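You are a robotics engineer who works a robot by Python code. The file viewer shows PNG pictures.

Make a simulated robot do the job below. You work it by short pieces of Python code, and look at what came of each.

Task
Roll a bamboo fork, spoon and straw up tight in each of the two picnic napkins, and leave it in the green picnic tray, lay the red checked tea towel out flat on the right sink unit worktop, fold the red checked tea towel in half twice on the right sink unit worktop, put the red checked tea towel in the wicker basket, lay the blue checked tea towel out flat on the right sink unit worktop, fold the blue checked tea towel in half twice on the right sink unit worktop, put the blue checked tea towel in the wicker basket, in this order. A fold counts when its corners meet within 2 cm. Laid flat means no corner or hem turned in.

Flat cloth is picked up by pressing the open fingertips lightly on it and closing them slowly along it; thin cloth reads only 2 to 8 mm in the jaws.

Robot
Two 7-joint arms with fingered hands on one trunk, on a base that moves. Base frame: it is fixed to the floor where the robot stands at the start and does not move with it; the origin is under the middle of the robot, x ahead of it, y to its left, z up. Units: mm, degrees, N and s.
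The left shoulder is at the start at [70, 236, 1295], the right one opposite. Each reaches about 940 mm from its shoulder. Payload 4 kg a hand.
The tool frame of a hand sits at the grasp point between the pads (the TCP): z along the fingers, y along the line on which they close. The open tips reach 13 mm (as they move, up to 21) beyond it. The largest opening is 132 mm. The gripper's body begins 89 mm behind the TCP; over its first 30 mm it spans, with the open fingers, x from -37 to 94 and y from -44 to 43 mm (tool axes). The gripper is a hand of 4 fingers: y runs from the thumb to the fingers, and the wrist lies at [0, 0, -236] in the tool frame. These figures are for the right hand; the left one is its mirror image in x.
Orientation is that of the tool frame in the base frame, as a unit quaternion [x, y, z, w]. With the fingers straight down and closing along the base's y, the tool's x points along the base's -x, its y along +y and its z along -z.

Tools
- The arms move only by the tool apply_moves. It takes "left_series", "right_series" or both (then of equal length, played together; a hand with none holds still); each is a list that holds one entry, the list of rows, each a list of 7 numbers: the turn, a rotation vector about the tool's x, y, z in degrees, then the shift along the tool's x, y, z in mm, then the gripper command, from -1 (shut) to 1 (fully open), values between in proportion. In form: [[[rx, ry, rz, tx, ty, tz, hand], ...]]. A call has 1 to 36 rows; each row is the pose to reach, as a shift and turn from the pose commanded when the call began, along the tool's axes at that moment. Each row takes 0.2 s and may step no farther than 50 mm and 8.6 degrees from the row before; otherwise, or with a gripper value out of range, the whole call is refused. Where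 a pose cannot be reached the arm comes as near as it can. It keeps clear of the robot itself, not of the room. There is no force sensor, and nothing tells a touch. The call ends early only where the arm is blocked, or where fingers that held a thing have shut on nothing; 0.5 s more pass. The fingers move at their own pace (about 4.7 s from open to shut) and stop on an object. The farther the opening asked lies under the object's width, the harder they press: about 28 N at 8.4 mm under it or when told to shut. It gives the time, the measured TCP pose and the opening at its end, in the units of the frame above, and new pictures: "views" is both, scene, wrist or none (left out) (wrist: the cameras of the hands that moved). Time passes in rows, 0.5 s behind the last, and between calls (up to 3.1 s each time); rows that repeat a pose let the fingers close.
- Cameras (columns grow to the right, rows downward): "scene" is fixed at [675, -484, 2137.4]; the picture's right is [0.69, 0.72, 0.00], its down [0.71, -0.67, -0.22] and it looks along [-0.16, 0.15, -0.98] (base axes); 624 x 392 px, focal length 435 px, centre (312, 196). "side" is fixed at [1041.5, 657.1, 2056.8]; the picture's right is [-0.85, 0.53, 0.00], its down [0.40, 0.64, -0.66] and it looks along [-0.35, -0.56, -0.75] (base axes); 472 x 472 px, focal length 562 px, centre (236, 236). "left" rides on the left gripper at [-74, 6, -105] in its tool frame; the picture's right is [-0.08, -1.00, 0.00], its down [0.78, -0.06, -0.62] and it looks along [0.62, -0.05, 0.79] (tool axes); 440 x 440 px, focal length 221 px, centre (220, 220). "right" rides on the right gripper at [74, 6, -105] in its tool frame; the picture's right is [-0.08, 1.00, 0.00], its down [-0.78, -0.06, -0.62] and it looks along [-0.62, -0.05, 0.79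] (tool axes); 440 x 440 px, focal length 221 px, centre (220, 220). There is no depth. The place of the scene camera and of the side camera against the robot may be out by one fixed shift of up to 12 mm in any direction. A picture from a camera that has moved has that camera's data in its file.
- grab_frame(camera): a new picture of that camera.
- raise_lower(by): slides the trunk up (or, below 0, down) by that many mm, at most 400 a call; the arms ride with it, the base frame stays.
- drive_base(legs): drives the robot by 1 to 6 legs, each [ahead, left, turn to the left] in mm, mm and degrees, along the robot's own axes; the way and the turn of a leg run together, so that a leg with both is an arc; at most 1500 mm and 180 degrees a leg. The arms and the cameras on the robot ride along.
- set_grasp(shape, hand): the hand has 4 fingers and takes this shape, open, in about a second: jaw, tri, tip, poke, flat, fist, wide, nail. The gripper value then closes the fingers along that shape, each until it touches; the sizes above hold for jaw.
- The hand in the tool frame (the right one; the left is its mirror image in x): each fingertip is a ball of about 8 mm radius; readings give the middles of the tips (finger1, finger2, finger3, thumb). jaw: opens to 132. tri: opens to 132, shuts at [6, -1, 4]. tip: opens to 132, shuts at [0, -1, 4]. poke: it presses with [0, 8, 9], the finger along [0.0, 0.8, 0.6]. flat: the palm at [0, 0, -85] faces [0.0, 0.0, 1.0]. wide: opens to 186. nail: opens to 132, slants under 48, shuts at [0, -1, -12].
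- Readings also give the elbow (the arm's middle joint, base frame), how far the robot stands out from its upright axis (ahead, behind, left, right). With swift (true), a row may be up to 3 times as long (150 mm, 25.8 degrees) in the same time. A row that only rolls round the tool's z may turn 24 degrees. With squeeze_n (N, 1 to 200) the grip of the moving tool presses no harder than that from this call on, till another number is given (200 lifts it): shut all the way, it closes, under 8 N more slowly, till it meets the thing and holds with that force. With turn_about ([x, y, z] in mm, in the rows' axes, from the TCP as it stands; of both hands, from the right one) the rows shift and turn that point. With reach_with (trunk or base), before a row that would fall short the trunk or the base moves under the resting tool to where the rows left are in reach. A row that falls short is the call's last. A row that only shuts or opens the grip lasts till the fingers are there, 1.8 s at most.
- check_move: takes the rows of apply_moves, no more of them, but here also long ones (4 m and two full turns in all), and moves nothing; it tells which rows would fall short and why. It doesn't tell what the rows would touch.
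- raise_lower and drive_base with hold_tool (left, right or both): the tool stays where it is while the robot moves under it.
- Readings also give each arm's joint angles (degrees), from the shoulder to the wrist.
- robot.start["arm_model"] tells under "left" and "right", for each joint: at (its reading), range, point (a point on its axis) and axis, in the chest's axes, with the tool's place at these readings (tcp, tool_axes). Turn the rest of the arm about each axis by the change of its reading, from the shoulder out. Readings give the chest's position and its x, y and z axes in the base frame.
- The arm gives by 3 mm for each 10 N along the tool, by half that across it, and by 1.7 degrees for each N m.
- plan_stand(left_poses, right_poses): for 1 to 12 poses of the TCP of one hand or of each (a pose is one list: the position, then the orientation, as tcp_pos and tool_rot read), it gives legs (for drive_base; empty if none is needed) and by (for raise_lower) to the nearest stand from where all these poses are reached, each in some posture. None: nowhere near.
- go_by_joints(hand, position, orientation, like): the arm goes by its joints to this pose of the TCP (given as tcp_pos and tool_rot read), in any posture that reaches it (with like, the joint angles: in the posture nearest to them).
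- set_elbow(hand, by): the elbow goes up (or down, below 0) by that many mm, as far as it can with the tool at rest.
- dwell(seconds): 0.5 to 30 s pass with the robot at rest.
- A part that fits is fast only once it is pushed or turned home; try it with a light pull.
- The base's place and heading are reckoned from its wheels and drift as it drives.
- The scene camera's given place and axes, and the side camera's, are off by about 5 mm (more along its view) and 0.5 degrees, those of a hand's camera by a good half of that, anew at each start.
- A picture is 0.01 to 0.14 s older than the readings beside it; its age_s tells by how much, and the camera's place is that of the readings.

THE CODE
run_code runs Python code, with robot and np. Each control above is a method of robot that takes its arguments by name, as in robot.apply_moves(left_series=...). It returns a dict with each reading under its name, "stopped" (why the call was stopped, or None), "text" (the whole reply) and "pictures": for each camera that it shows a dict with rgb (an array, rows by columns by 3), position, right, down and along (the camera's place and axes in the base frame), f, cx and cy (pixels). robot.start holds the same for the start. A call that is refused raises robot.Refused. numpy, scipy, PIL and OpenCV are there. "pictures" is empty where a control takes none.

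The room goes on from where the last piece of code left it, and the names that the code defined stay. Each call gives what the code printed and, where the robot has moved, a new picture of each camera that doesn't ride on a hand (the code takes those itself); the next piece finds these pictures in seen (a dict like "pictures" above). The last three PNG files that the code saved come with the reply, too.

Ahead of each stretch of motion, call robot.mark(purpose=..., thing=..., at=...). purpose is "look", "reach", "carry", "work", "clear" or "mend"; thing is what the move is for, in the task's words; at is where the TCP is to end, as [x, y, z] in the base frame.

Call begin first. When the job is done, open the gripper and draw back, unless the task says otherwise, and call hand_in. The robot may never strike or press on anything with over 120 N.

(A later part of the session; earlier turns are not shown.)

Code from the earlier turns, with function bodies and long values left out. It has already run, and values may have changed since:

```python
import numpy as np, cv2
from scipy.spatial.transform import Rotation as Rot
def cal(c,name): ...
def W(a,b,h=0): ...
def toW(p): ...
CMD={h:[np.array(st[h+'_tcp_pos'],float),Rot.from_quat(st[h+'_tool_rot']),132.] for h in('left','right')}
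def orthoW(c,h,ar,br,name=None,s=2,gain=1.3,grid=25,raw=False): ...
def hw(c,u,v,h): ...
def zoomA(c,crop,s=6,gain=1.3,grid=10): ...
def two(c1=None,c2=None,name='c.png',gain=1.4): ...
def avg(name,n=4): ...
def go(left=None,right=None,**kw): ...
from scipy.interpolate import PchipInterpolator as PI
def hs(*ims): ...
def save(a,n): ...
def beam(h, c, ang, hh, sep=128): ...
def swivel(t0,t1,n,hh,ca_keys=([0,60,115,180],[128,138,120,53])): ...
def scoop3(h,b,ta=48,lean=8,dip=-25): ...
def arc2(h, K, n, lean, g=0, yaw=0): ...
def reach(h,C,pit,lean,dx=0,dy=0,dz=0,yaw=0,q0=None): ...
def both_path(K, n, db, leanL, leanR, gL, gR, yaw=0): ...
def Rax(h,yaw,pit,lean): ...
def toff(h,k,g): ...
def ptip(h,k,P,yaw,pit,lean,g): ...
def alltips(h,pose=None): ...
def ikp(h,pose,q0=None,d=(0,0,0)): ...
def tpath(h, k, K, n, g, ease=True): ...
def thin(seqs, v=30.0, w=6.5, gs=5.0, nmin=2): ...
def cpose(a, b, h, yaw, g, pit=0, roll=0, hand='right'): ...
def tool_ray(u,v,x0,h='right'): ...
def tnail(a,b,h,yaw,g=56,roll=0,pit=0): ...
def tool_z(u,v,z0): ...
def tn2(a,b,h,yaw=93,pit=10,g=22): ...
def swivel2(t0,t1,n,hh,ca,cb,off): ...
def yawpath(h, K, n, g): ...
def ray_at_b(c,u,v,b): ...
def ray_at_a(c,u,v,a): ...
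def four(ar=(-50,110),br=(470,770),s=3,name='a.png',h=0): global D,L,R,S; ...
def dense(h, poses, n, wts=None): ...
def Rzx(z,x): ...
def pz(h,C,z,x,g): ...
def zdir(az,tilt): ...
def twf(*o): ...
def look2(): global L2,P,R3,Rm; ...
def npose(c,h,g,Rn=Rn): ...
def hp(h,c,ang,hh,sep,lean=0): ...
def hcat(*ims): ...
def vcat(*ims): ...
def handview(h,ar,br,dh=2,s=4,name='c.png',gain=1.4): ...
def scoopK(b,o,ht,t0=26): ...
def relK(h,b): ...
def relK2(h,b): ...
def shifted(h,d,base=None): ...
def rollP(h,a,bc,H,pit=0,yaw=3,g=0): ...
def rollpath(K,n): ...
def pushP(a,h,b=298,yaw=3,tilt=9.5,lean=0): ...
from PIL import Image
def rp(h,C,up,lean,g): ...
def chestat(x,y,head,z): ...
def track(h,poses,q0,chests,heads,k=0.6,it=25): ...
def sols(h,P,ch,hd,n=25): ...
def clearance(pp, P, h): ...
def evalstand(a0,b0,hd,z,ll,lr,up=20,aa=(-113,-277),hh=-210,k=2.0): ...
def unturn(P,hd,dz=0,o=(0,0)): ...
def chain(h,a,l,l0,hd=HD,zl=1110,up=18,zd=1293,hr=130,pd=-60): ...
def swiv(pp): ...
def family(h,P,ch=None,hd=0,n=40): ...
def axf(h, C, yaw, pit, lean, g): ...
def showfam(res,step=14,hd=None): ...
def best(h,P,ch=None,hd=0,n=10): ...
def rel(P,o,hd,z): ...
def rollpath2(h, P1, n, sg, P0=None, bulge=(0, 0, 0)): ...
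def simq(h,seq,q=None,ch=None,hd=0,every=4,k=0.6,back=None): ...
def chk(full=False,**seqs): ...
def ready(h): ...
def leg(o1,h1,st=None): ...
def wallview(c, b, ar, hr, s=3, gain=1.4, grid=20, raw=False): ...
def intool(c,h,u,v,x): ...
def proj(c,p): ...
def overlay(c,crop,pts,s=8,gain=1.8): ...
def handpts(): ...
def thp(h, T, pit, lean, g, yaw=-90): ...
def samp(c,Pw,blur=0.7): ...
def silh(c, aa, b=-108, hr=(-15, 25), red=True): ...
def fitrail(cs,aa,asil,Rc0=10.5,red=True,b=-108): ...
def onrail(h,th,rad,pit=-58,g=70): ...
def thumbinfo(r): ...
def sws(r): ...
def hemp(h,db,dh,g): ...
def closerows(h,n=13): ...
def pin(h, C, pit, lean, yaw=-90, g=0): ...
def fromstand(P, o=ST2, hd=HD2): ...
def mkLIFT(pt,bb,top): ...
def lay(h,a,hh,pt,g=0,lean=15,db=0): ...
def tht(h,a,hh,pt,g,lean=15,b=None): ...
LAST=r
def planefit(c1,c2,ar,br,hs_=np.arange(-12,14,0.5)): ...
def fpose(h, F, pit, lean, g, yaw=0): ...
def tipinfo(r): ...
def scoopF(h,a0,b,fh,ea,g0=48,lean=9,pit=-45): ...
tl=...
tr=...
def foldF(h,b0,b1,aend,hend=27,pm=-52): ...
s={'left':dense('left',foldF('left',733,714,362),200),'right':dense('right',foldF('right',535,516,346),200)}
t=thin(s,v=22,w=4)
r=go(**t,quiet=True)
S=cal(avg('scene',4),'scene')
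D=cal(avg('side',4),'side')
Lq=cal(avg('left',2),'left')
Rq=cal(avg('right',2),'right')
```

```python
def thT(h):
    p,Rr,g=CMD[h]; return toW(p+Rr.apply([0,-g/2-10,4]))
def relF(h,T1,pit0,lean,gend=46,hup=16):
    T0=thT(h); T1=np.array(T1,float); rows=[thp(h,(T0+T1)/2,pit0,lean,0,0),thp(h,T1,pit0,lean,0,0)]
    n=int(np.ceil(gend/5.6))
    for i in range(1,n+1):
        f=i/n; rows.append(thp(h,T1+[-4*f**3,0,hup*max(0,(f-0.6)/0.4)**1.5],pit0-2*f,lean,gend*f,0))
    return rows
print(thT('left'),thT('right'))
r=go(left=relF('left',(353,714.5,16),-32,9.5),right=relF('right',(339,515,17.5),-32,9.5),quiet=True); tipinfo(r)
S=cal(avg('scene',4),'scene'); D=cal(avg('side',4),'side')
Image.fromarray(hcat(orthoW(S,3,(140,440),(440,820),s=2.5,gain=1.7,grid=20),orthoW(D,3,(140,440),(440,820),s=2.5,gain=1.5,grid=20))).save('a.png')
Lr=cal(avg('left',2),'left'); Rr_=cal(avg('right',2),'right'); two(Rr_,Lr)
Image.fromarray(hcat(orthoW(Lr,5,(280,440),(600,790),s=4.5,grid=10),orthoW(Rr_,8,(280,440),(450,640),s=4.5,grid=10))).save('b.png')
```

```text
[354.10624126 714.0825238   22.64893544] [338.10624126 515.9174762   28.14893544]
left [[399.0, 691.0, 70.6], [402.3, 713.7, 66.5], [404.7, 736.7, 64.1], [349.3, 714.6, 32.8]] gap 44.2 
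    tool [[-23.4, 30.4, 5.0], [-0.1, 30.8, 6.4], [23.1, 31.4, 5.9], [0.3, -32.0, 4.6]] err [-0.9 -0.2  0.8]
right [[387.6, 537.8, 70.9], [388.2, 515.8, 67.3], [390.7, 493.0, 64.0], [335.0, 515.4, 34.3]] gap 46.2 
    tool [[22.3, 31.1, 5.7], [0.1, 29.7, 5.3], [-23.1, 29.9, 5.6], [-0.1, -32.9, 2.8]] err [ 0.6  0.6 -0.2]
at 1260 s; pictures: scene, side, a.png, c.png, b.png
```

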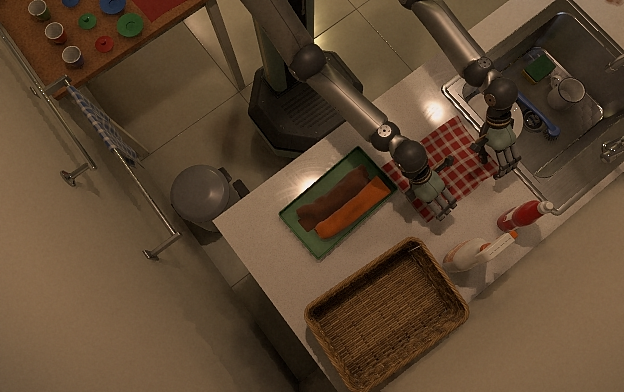

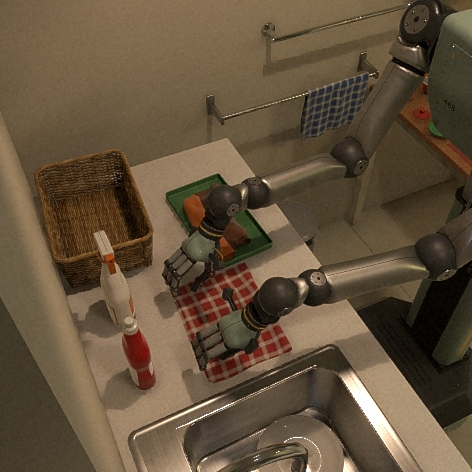

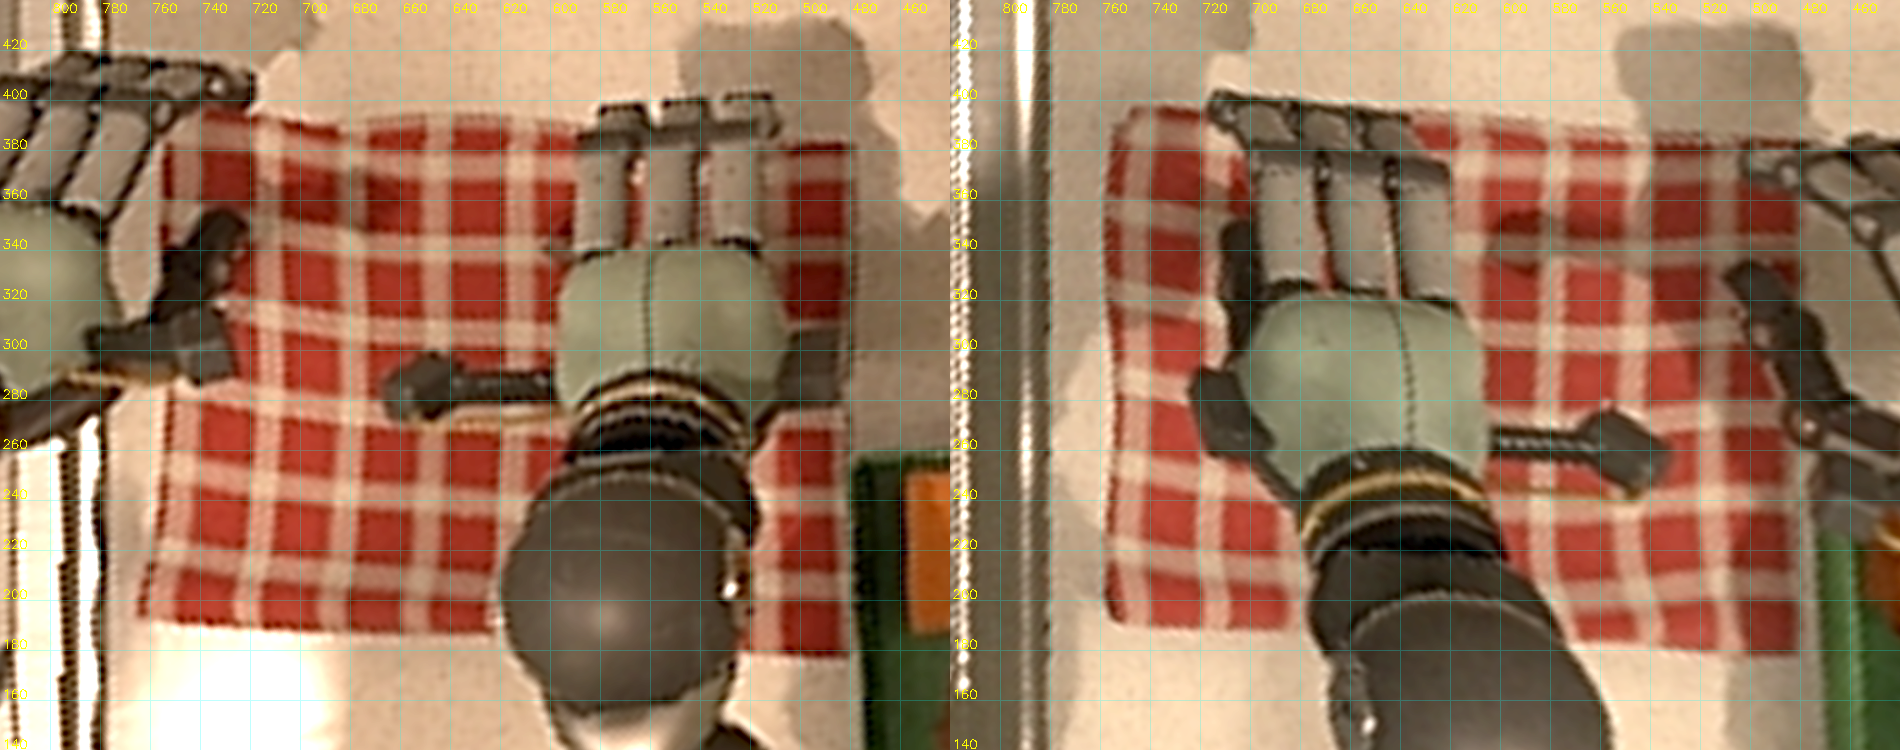

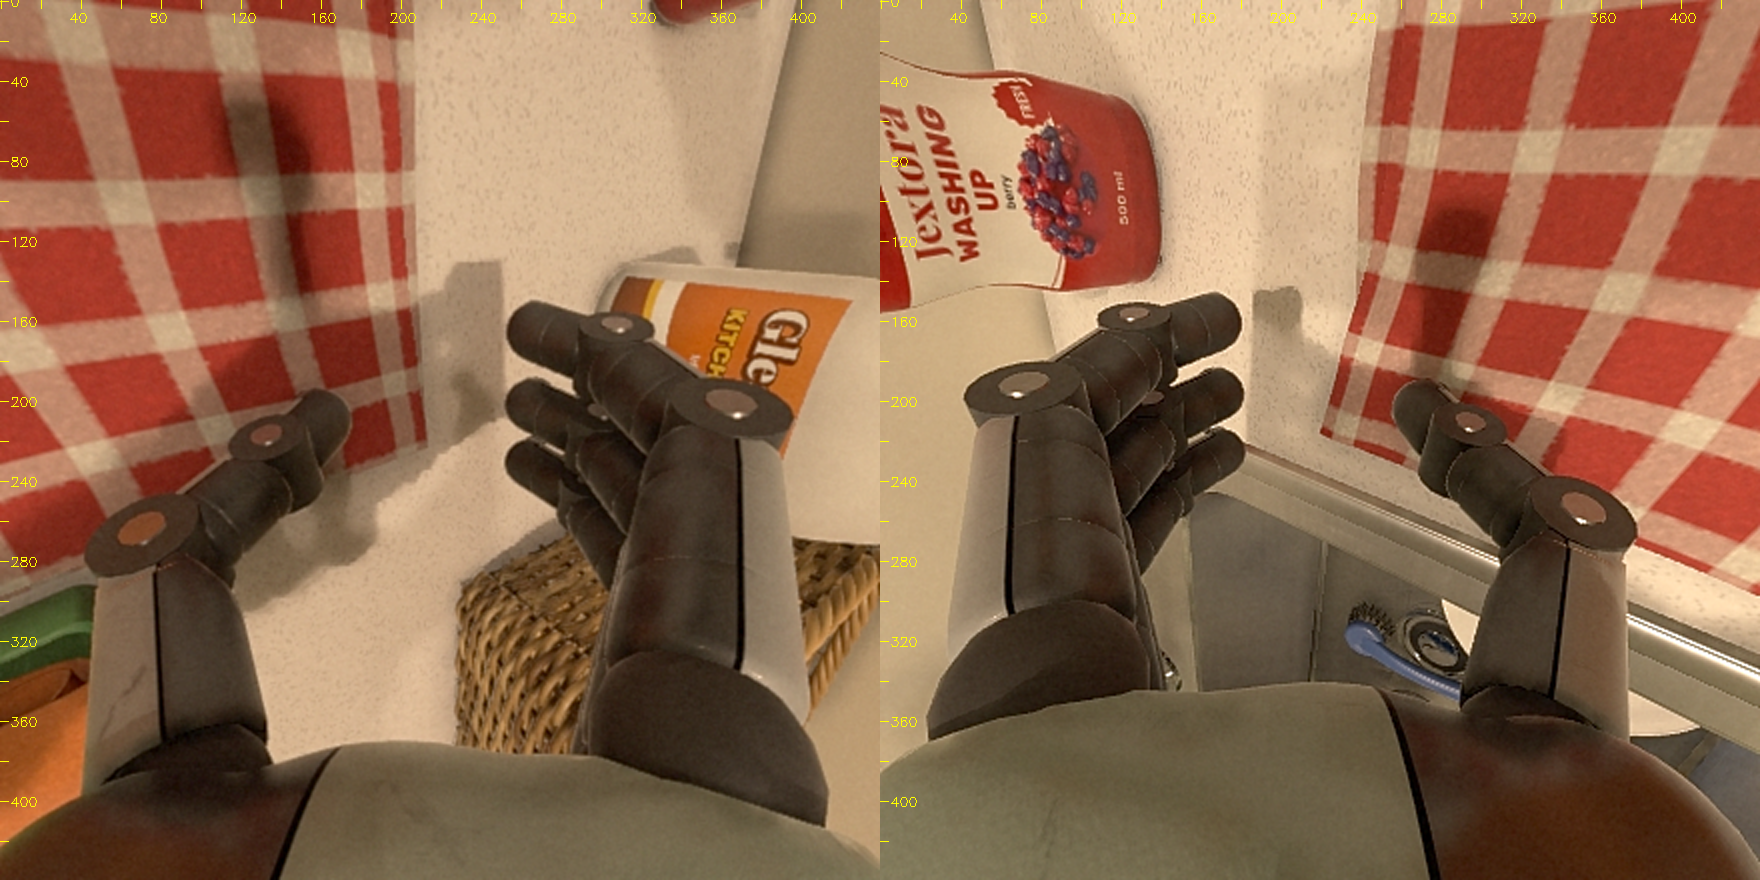

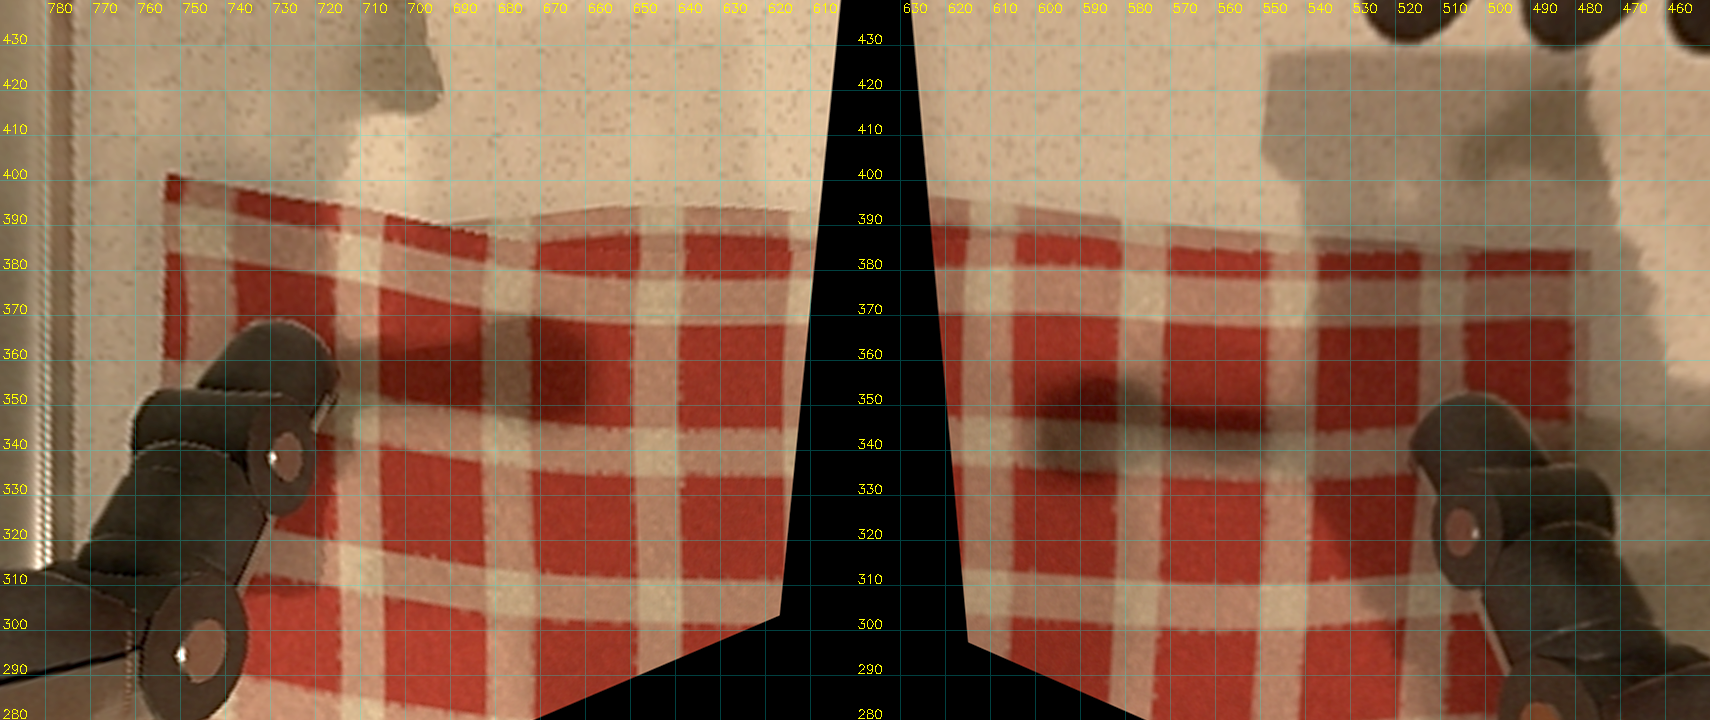

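```python
print(planefit(Lq,Lr,(290,330),(630,700)),planefit(Rq,Rr_,(290,330),(550,600)),'bottle',hw(Lr,141,125,3),hw(Rr_,298,165,6))
C0=np.array([286.5,618.7]); PP={'left':np.array([349.,708.])-C0,'right':np.array([224.,532.])-C0}
TH_=[0,6,13,23,39,57,73,85,92]; CA=[286.5,332,345,332,308,265,200,140,117]; CB=[618.7,624,620,610,603,610,624,629,630]
def swk(u):
    # u from 0 to 8 along the key list
    k=np.arange(len(TH_)); return float(PI(k,TH_)(u)),np.array([float(PI(k,CA)(u)),float(PI(k,CB)(u))])
def swp(h,u,hh):
    th,c=swk(u); p=c+Rot.from_euler('z',th,degrees=True).apply([*PP[h],0])[:2]
    pit=float(np.interp(p[0],[40,200,300,400],[-42,-42,-38,-35])); lean=float(np.interp(th,[0,45,92],[10,11,17]))
    return thp(h,(p[0],p[1],hh),pit,lean,46,0)
TP={'left':12.,'right':13.}
s={h:dense(h,[swp(h,0,30)],6)+[swp(h,u,TP[h]) for u in np.linspace(0,8,30)] for h in PP}
print(chk(**s))
for h in s: simq(h,s[h],ch=LAST['chest position'],hd=LAST['robot x, y, heading'][2],every=6)
# outline of the piece along the way against the tray and the sink rim
Q=np.array([[397,754],[383,479],[177,481],[191,761.]])-C0
for u in np.linspace(0,8,17):
    th,c=swk(u); q=c+Rot.from_euler('z',th,degrees=True).apply(np.c_[Q,np.zeros(4)])[:,:2]
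    d=[cv2.pointPolygonTest(q.astype(np.float32).reshape(-1,1,2),pt,True) for pt in((256.,476.),(85.,468.))]
    print(round(th),c.round(),'left',q[:,1].max().round(),'far',q[:,0].max().round(),'near',q[:,0].min().round(),'right',q[q[:,1].argmin()].round(),'tray',np.round(d))
```

```text
(np.float64(3.0), 0.991) (np.float64(-4.0), 0.947) bottle [500.  687.3   3. ] [493.7 504.4   6. ]
OK
   left 5 0.0 m 20 [ 33.  -3. -11.  65. -12. -60.  22.] sw 4 elb [-112.  839.  219.]
   left 11 0.0 m 23 [ 44.   0. -16.  46. -19. -50.  31.] sw 12 elb [-65. 855. 264.]
   left 17 0.0 m 28 [ 37.   5. -21.  60. -24. -53.  42.] sw 18 elb [-94. 880. 234.]
   left 23 0.0 m 37 [ 20.  14. -25.  90. -25. -58.  51.] sw 25 elb [-185.  933.  181.]
   left 29 0.0 m 28 [  0.  26. -32. 116. -13. -58.  53.] sw 35 elb [-297. 1004.  173.]
   left 35 0.0 m 19 [ -6.  33. -44. 125.   7. -58.  44.] sw 39 elb [-333. 1036.  187.]
   right 5 0.0 m 26 [ 11.   3. -15.  97. -11. -64.  24.] sw 7 elb [-242.  385.  157.]
   right 11 0.0 m 27 [ 24.   4. -16.  79. -20. -59.  34.] sw 12 elb [-168.  376.  187.]
   right 17 0.0 m 30 [ 28.   7. -17.  74. -27. -56.  41.] sw 16 elb [-147.  356.  202.]
   right 23 0.0 m 32 [ 29.   9. -18.  73. -31. -54.  46.] sw 20 elb [-141.  344.  208.]
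   right 29 0.0 m 36 [ 21.  13. -24.  88. -30. -54.  52.] sw 24 elb [-190.  328.  183.]
   right 35 0.0 m 39 [ 16.  16. -29.  96. -26. -53.  55.] sw 27 elb [-220.  311.  174.]
0 [286. 619.] left 761.0 far 397.0 near 177.0 right [383. 479.] tray [ -4. -93.]
3 [314. 623.] left 763.0 far 418.0 near 212.0 right [212. 480.] tray [  -5. -128.]
6 [332. 624.] left 770.0 far 443.0 near 222.0 right [237. 476.] tray [  -1. -153.]
9 [341. 623.] left 774.0 far 459.0 near 224.0 right [255. 469.] tray [   2. -169.]
13 [345. 620.] left 777.0 far 470.0 near 220.0 right [269. 461.] tray [ -10. -180.]
17 [341. 615.] left 778.0 far 475.0 near 207.0 right [278. 451.] tray [ -15. -182.]
23 [332. 610.] left 778.0 far 475.0 near 188.0 right [285. 440.] tray [ -15. -178.]
30 [322. 605.] left 778.0 far 476.0 near 167.0 right [297. 431.] tray [ -16. -171.]
39 [308. 603.] left 778.0 far 471.0 near 144.0 right [310. 427.] tray [ -14. -157.]
48 [289. 605.] left 778.0 far 458.0 near 119.0 right [318. 432.] tray [ -13. -139.]
57 [265. 610.] left 776.0 far 435.0 near 94.0 right [321. 443.] tray [ -11. -118.]
65 [234. 617.] left 774.0 far 401.0 near 65.0 right [313. 460.] tray [-13. -99.]
73 [200. 624.] left 769.0 far 362.0 near 36.0 right [300. 479.] tray [-18. -83.]
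80 [166. 627.] left 760.0 far 321.0 near 9.0 right [282. 495.] tray [-24. -71.]
85 [140. 629.] left 751.0 far 288.0 near -10.0 right [268. 508.] tray [-33. -65.]
89 [125. 630.] left 742.0 far 266.0 near -19.0 right [261. 518.] tray [-42. -62.]
92 [117. 630.] left 736.0 far 258.0 near -22.0 right [258. 525.] tray [-49. -60.]
at 1260 s; pictures: scene, side
```

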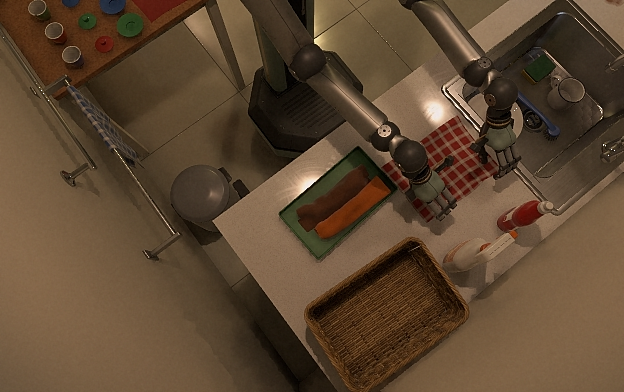

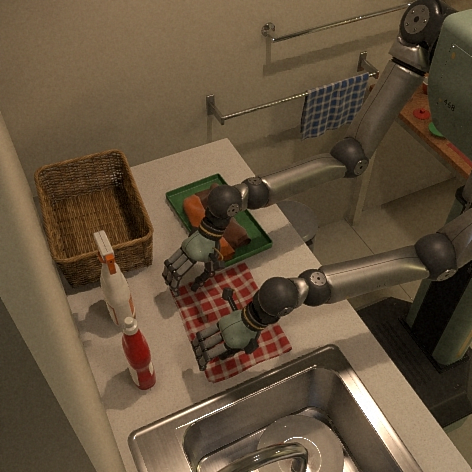

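```python
TH_=[0,3,10,22,39,57,73,85,92]; CA=[286.5,334,350,336,308,265,200,140,117]; CB=[618.7,625,620,607,599,606,622,629,630]
robot.mark(purpose='work',thing='red checked tea towel',at=[float(x) for x in W(117,630,30).round()])
TP={'left':11.5,'right':12.}
s={'left':dense('left',[swp('left',0,26),swp('left',0,TP['left'])],80,wts=[2.2,1]),'right':dense('right',[swp('right',0,30),swp('right',0,TP['right'])],80,wts=[2.2,1])}
t={h:[s[h][i] for i in(9,19,29,39,49,59,69,75,79)] for h in s}
r=go(**t,quiet=True); tipinfo(r)
Lr=cal(avg('left',2),'left'); Rr_=cal(avg('right',2),'right')
Image.fromarray(hcat(zoomA(Rr_,(70,120,250,300),5,1.5),zoomA(Lr,(190,120,370,300),5,1.5))).save('c.png')
```

```text
left [[397.6, 685.0, 53.0], [401.1, 707.7, 48.8], [403.6, 730.6, 46.2], [349.5, 708.1, 13.0]] gap 44.2 
    tool [[-23.4, 30.4, 5.0], [-0.1, 30.8, 6.4], [23.1, 31.4, 5.9], [0.3, -32.0, 4.6]] err [-0.6  0.1  1.3]
right [[271.1, 555.4, 56.3], [272.3, 533.5, 52.8], [275.3, 510.7, 49.6], [224.3, 532.8, 14.2]] gap 45.8 
    tool [[22.3, 31.1, 5.7], [0.1, 29.7, 5.3], [-23.1, 29.9, 5.6], [-0.2, -31.8, 3.1]] err [0.1 1.2 0.7]
at 1262 s; pictures: scene, side, c.png
```

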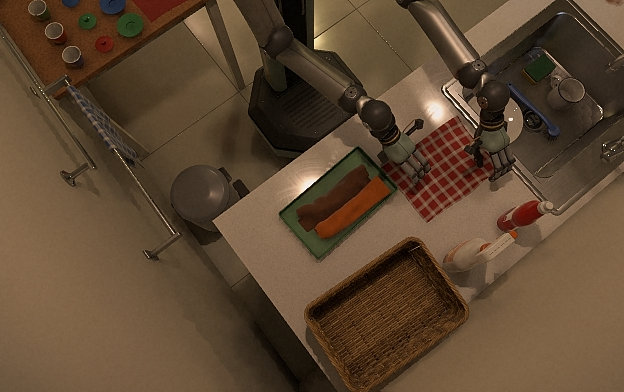

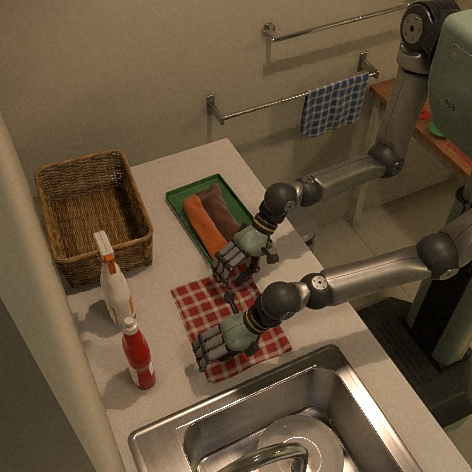

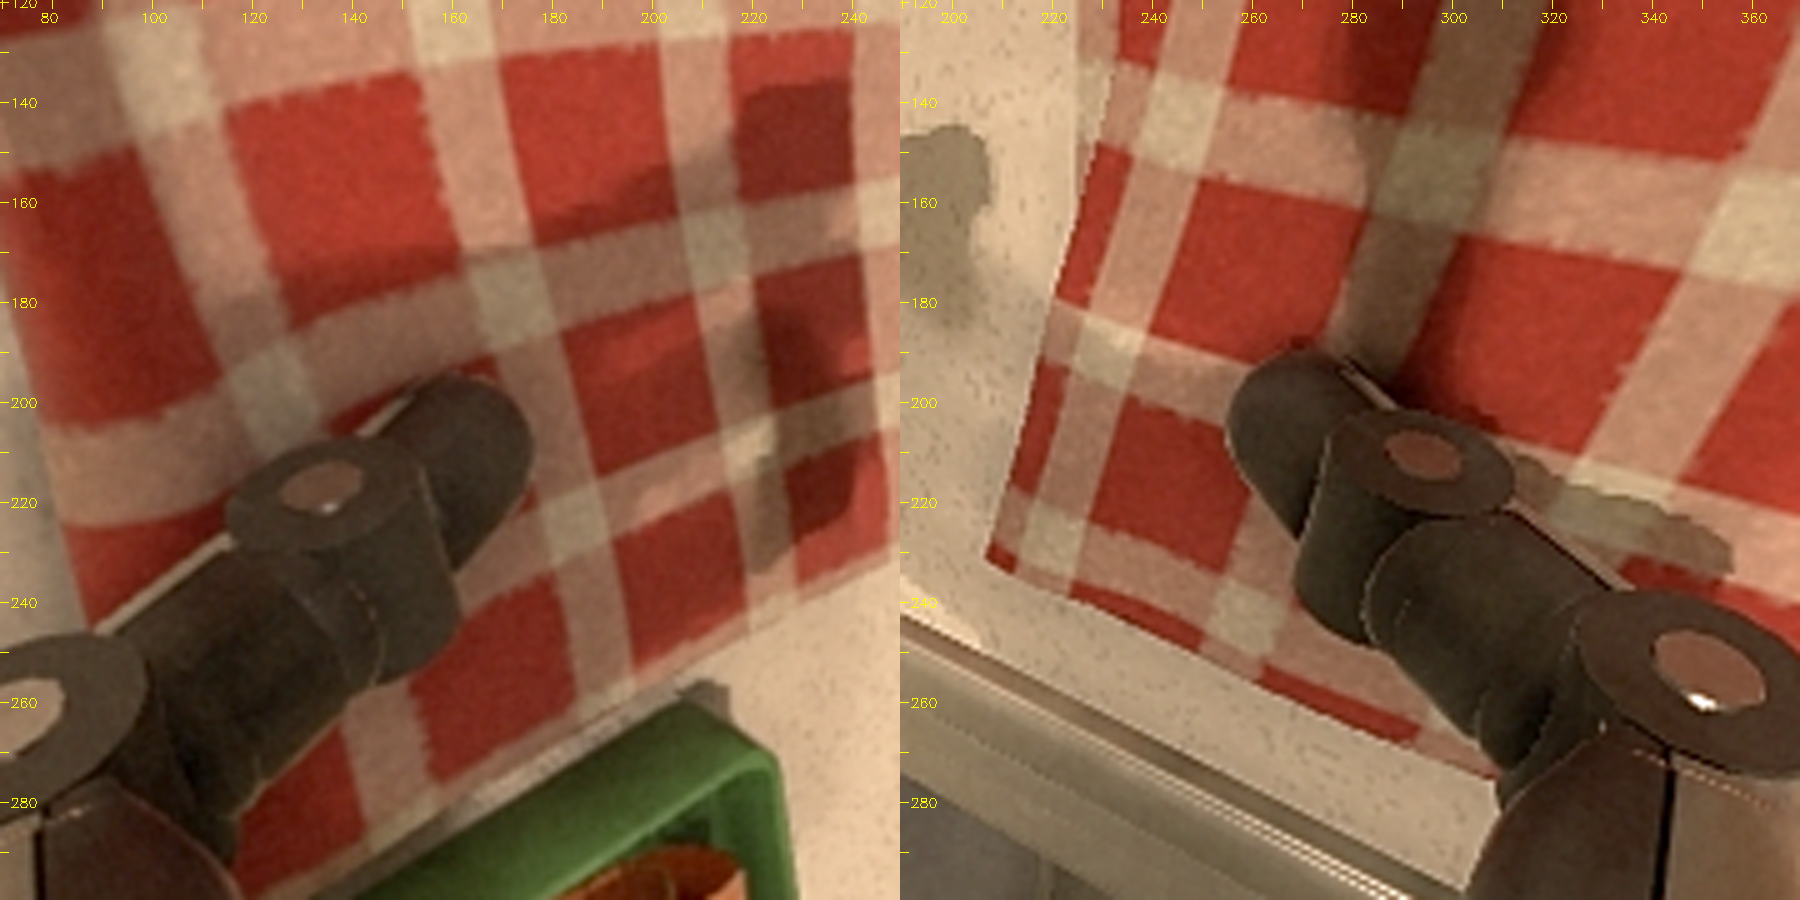

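```python
TP={'left':10.,'right':11.3}
def swrows(u0,u1,step,ease=True):
    us=np.linspace(u0,u1,200); P_={h:np.array([swp(h,u,TP[h])[0] for u in us]) for h in PP}
    d=np.r_[0,np.cumsum(np.max([np.linalg.norm(np.diff(P_[h],axis=0),axis=1) for h in PP],0))]; n=int(np.ceil(d[-1]/step))
    tt=np.linspace(0,1,n+1)[1:]; tt=0.65*tt+0.35*(3*tt**2-2*tt**3) if ease else tt
    return {h:[swp(h,float(np.interp(x*d[-1],d,us)),TP[h]) for x in tt] for h in PP}
t=swrows(0,1,4.5); t={h:[swp(h,0,TP[h])]+t[h] for h in t}
def piece(u):
    th,c=swk(u); return c+Rot.from_euler('z',th,degrees=True).apply(np.c_[Q,np.zeros(4)])[:,:2]
def top2(ar,br=(400,820),s=2,poly=None,name='a.png',h=3):
    global S,D
    S=cal(avg('scene',4),'scene'); D=cal(avg('side',4),'side'); ims=[orthoW(S,h,ar,br,s=s,gain=1.7,grid=20),orthoW(D,h,ar,br,s=s,gain=1.5,grid=20)]
    if poly is not None:
        for im in ims:
            for a,b in poly: cv2.circle(im,(int((br[1]-b)*s),int((ar[1]-a)*s)),4,(0,0,255),-1)
    Image.fromarray(hcat(*ims)).save(name)
r=go(**t,quiet=True); tipinfo(r); top2((140,500),poly=piece(1))
```

```text
left [[440.5, 693.9, 52.3], [443.9, 716.6, 48.0], [446.4, 739.5, 45.3], [391.5, 717.1, 13.3]] gap 44.2 
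    tool [[-23.4, 30.4, 5.0], [-0.1, 30.8, 6.4], [23.1, 31.4, 5.9], [0.3, -32.0, 4.6]] err [-1.3 -0.5  3.1]
right [[325.4, 558.1, 55.3], [326.4, 536.2, 51.7], [329.2, 513.4, 48.5], [276.8, 536.3, 14.2]] gap 45.8 
    tool [[22.3, 31.1, 5.7], [0.1, 29.7, 5.3], [-23.1, 29.9, 5.6], [0.4, -32.5, 3.5]] err [0.7 0.8 2.1]
at 1265 s; pictures: scene, side, a.png
```

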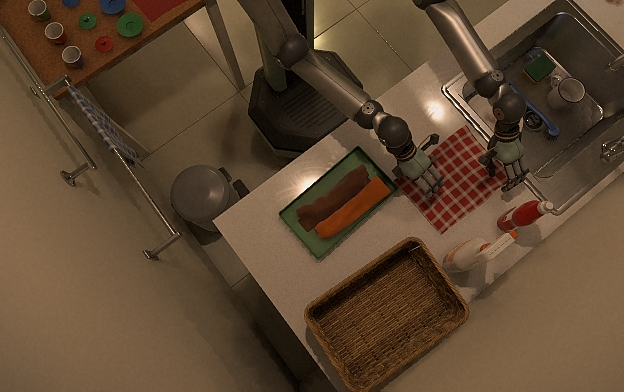

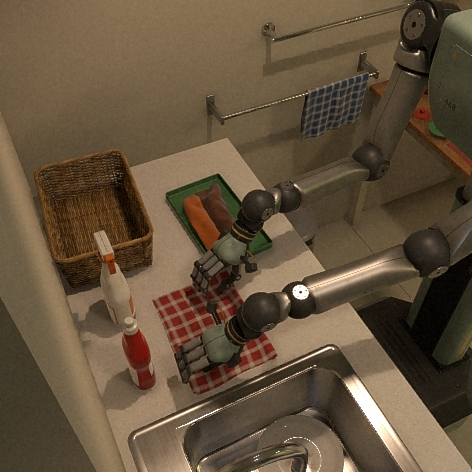

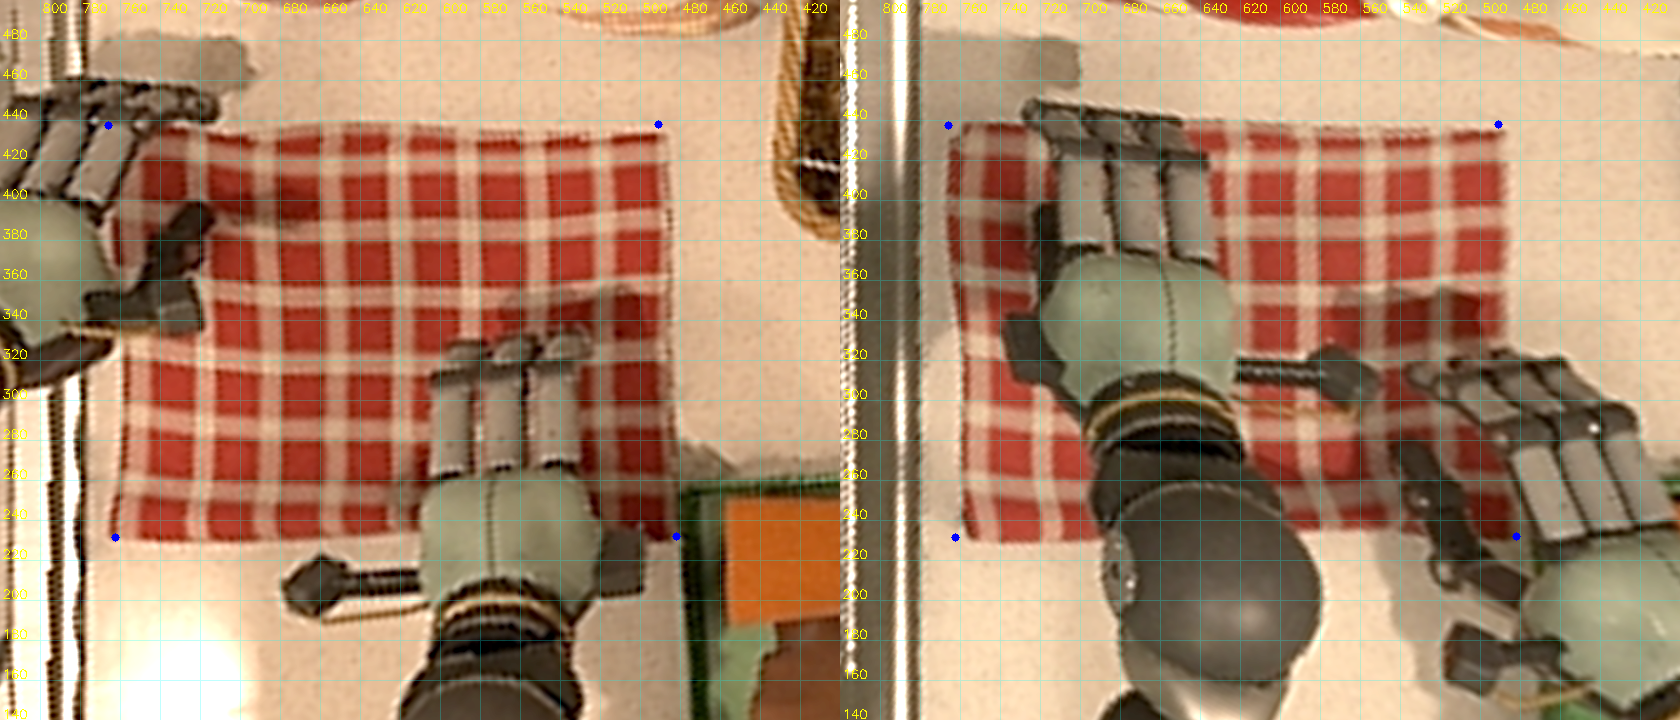

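```python
r=go(**swrows(1,4.6,7),quiet=True); tipinfo(r); top2((60,500),poly=piece(4.6))
```

```text
left [[302.5, 684.9, 56.4], [306.7, 707.5, 51.9], [309.8, 730.3, 49.1], [257.1, 708.1, 13.4]] gap 45.1 
    tool [[-23.4, 30.4, 5.0], [-0.1, 30.8, 6.4], [23.1, 31.4, 5.9], [0.3, -32.0, 4.6]] err [-0.3  0.5  3.1]
right [[360.1, 520.4, 54.6], [361.6, 498.6, 50.6], [364.8, 475.9, 46.8], [311.3, 497.6, 14.6]] gap 45.8 
    tool [[22.3, 31.1, 5.7], [0.1, 29.7, 5.3], [-23.1, 29.9, 5.6], [-0.2, -32.1, 2.7]] err [ 0.8 -0.3  1.8]
at 1271 s; pictures: scene, side, a.png
```

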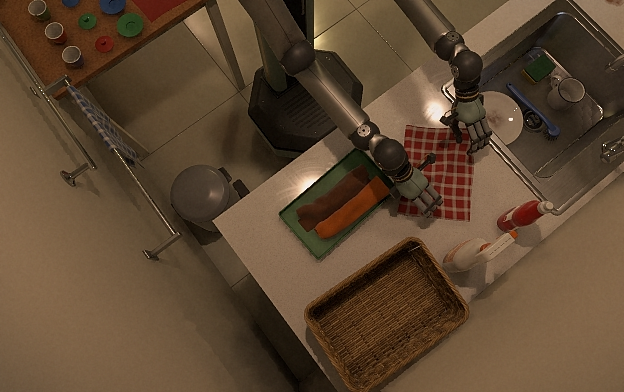

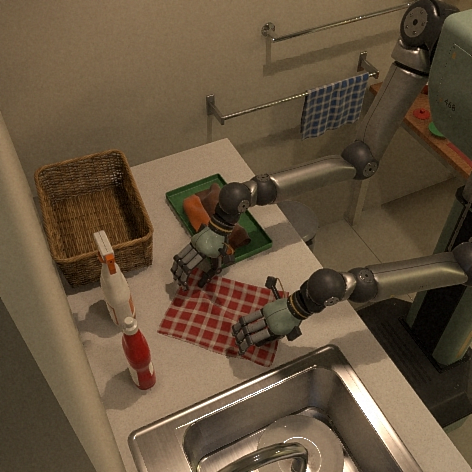

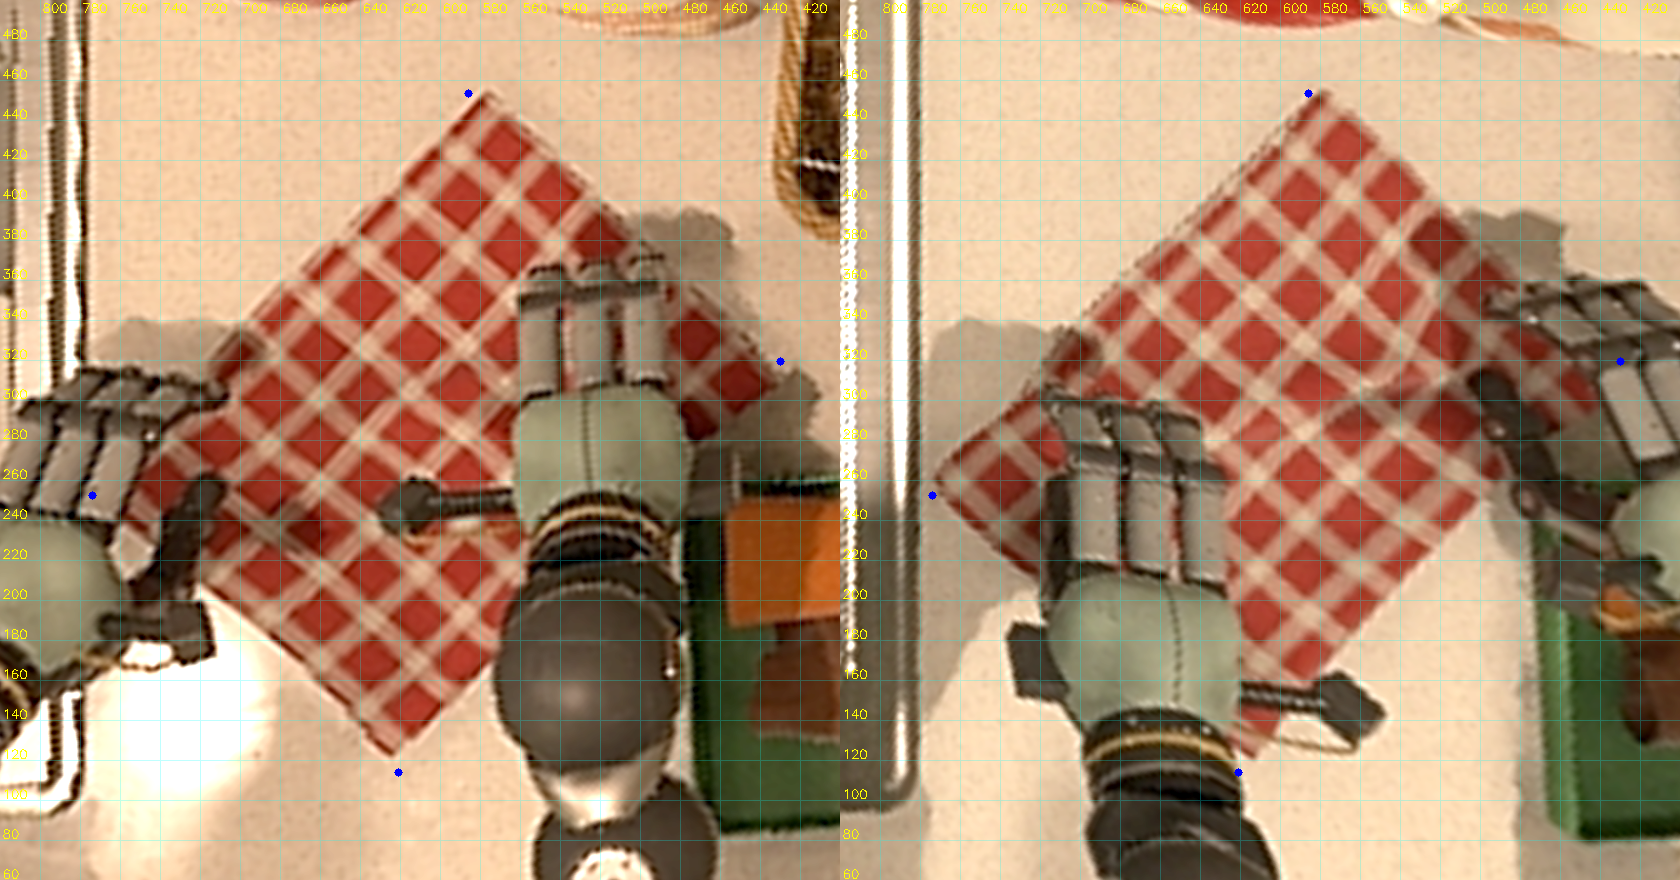

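```python
TH_=[0,3,10,22,39,57,74,87,94.5]; CA=[286.5,334,350,336,308,265,200,140,114]; CB=[618.7,625,620,607,599,606,622,630,632]
r=go(**swrows(4.6,8,8),quiet=True); tipinfo(r); top2((-60,320),poly=piece(8))
Lr=cal(avg('left',2),'left'); Rr_=cal(avg('right',2),'right'); two(Rr_,Lr)
```

```text
left [[63.1, 665.3, 60.0], [68.9, 687.2, 54.3], [73.5, 709.6, 50.1], [19.3, 688.3, 14.6]] gap 45.1 
    tool [[-23.4, 30.4, 5.0], [-0.1, 30.8, 6.4], [23.1, 31.4, 5.9], [-0.2, -32.6, 2.3]] err [-0.1  0.7  3.2]
right [[251.0, 598.8, 59.7], [254.1, 577.4, 54.2], [258.9, 555.3, 49.1], [206.5, 577.5, 13.2]] gap 45.5 
    tool [[22.3, 31.1, 5.7], [0.1, 29.7, 5.3], [-23.1, 29.9, 5.6], [0.5, -33.1, 4.3]] err [1.2 0.5 2.1]
at 1278 s; pictures: scene, side, a.png, c.png
```

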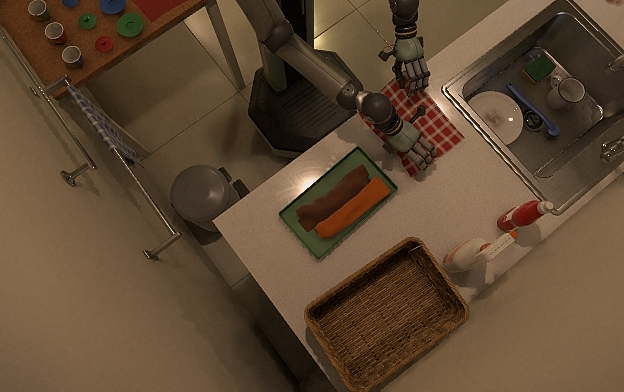

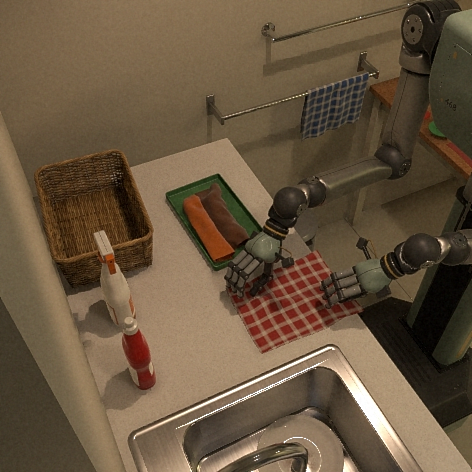

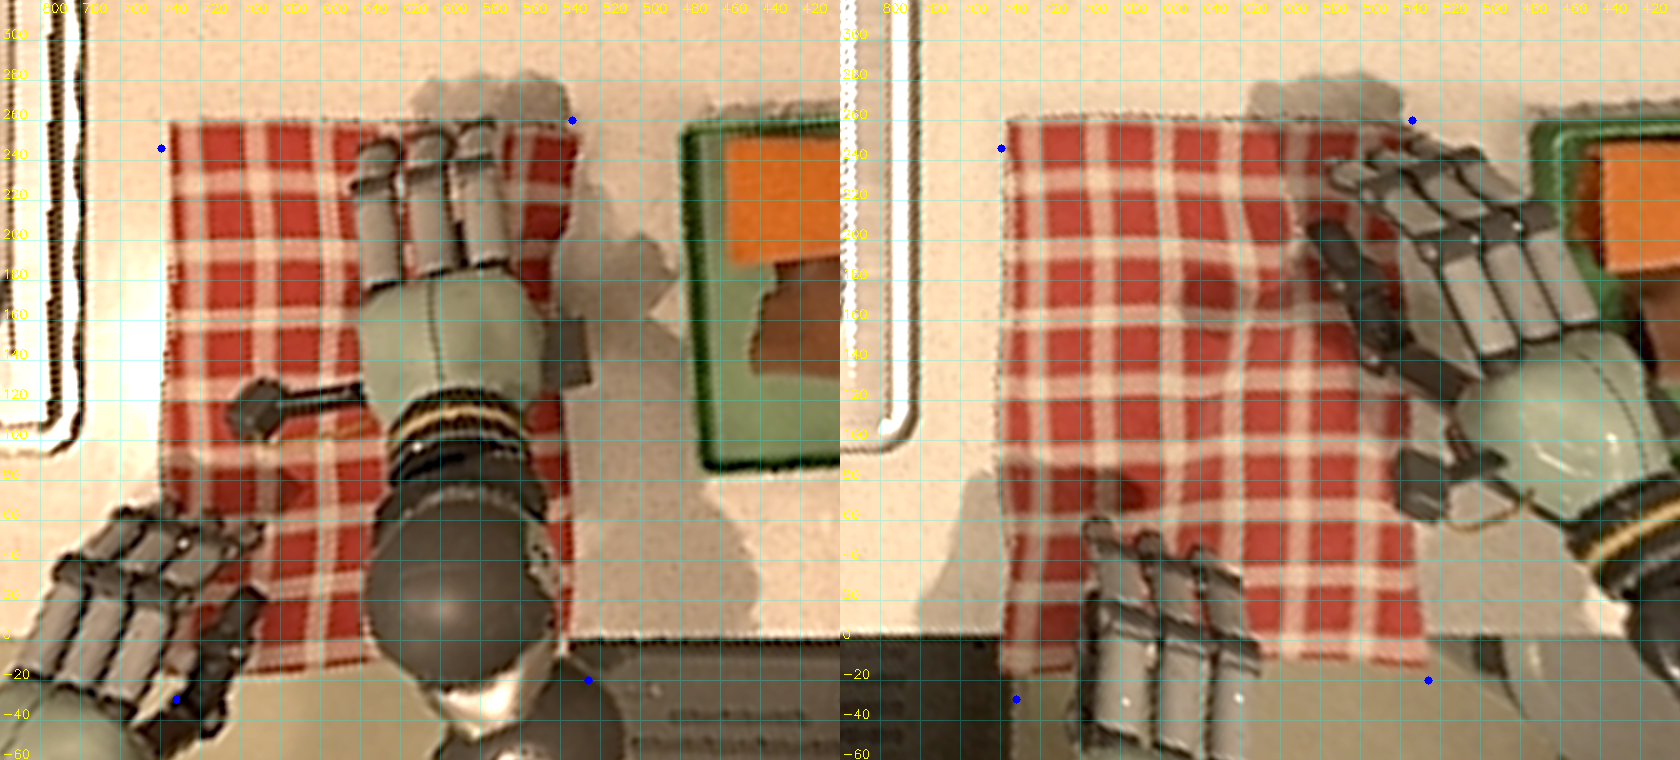

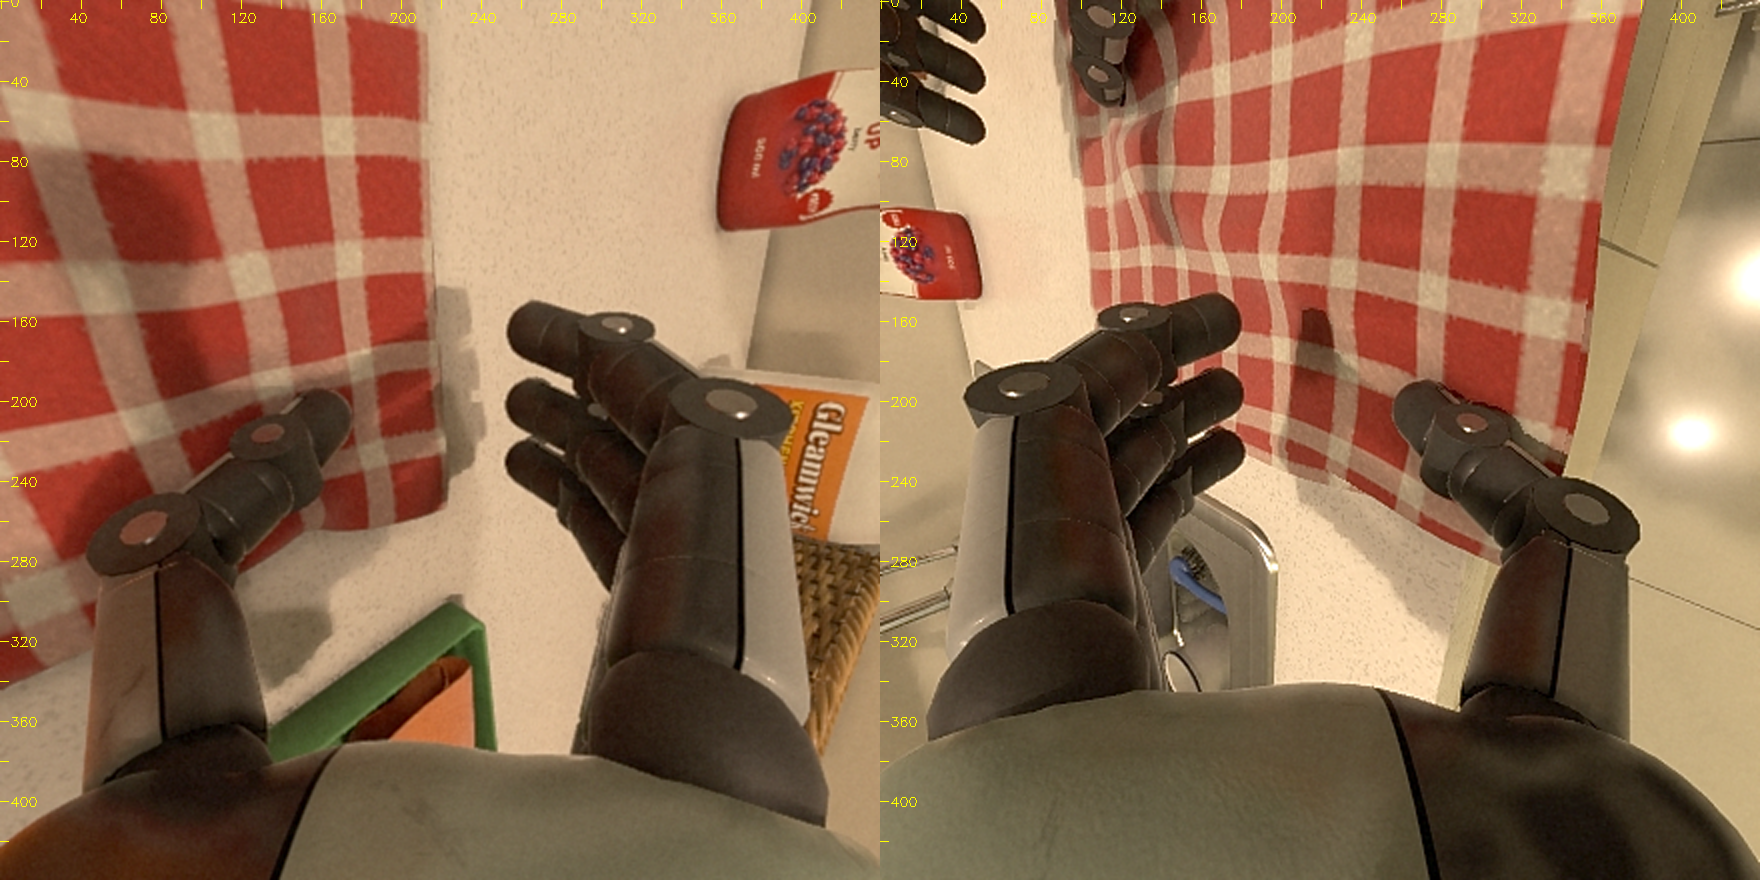

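```python
SG={'left':-1,'right':1}
FB={'left':707.,'right':565.}
def fold2K(h,b0,b1,aend,l,y,hend=27):
    K=[(4,32,-50,0.0),(48,80,-54,0.2),(120,106,-54,0.55),(aend-58,84,-48,0.85),(aend-18,50,-42,1),(aend,hend,-39,1)]
    return [axf(h,(a,b0+(b1-b0)*f,hh+2),SG[h]*y,pt,l,0) for a,hh,pt,f in K]
for l,y in((10,10),(12,12),(8,18),(16,10),(14,14)):
    s={h:[fpose(h,(14,FB[h],40),-52,l,48,SG[h]*y),fpose(h,(12,FB[h],18),-50,l,40,SG[h]*y),fpose(h,(3,FB[h],17),-50,l,0,SG[h]*y)]+dense(h,fold2K(h,FB[h],FB[h],220,l,y),30)[8:] for h in FB}
    print(l,y,chk(**s))
```

```text
10 10 OK
12 12 OK
8 18 OK
16 10 OK
14 14 OK
at 1278 s; pictures: scene, side
```

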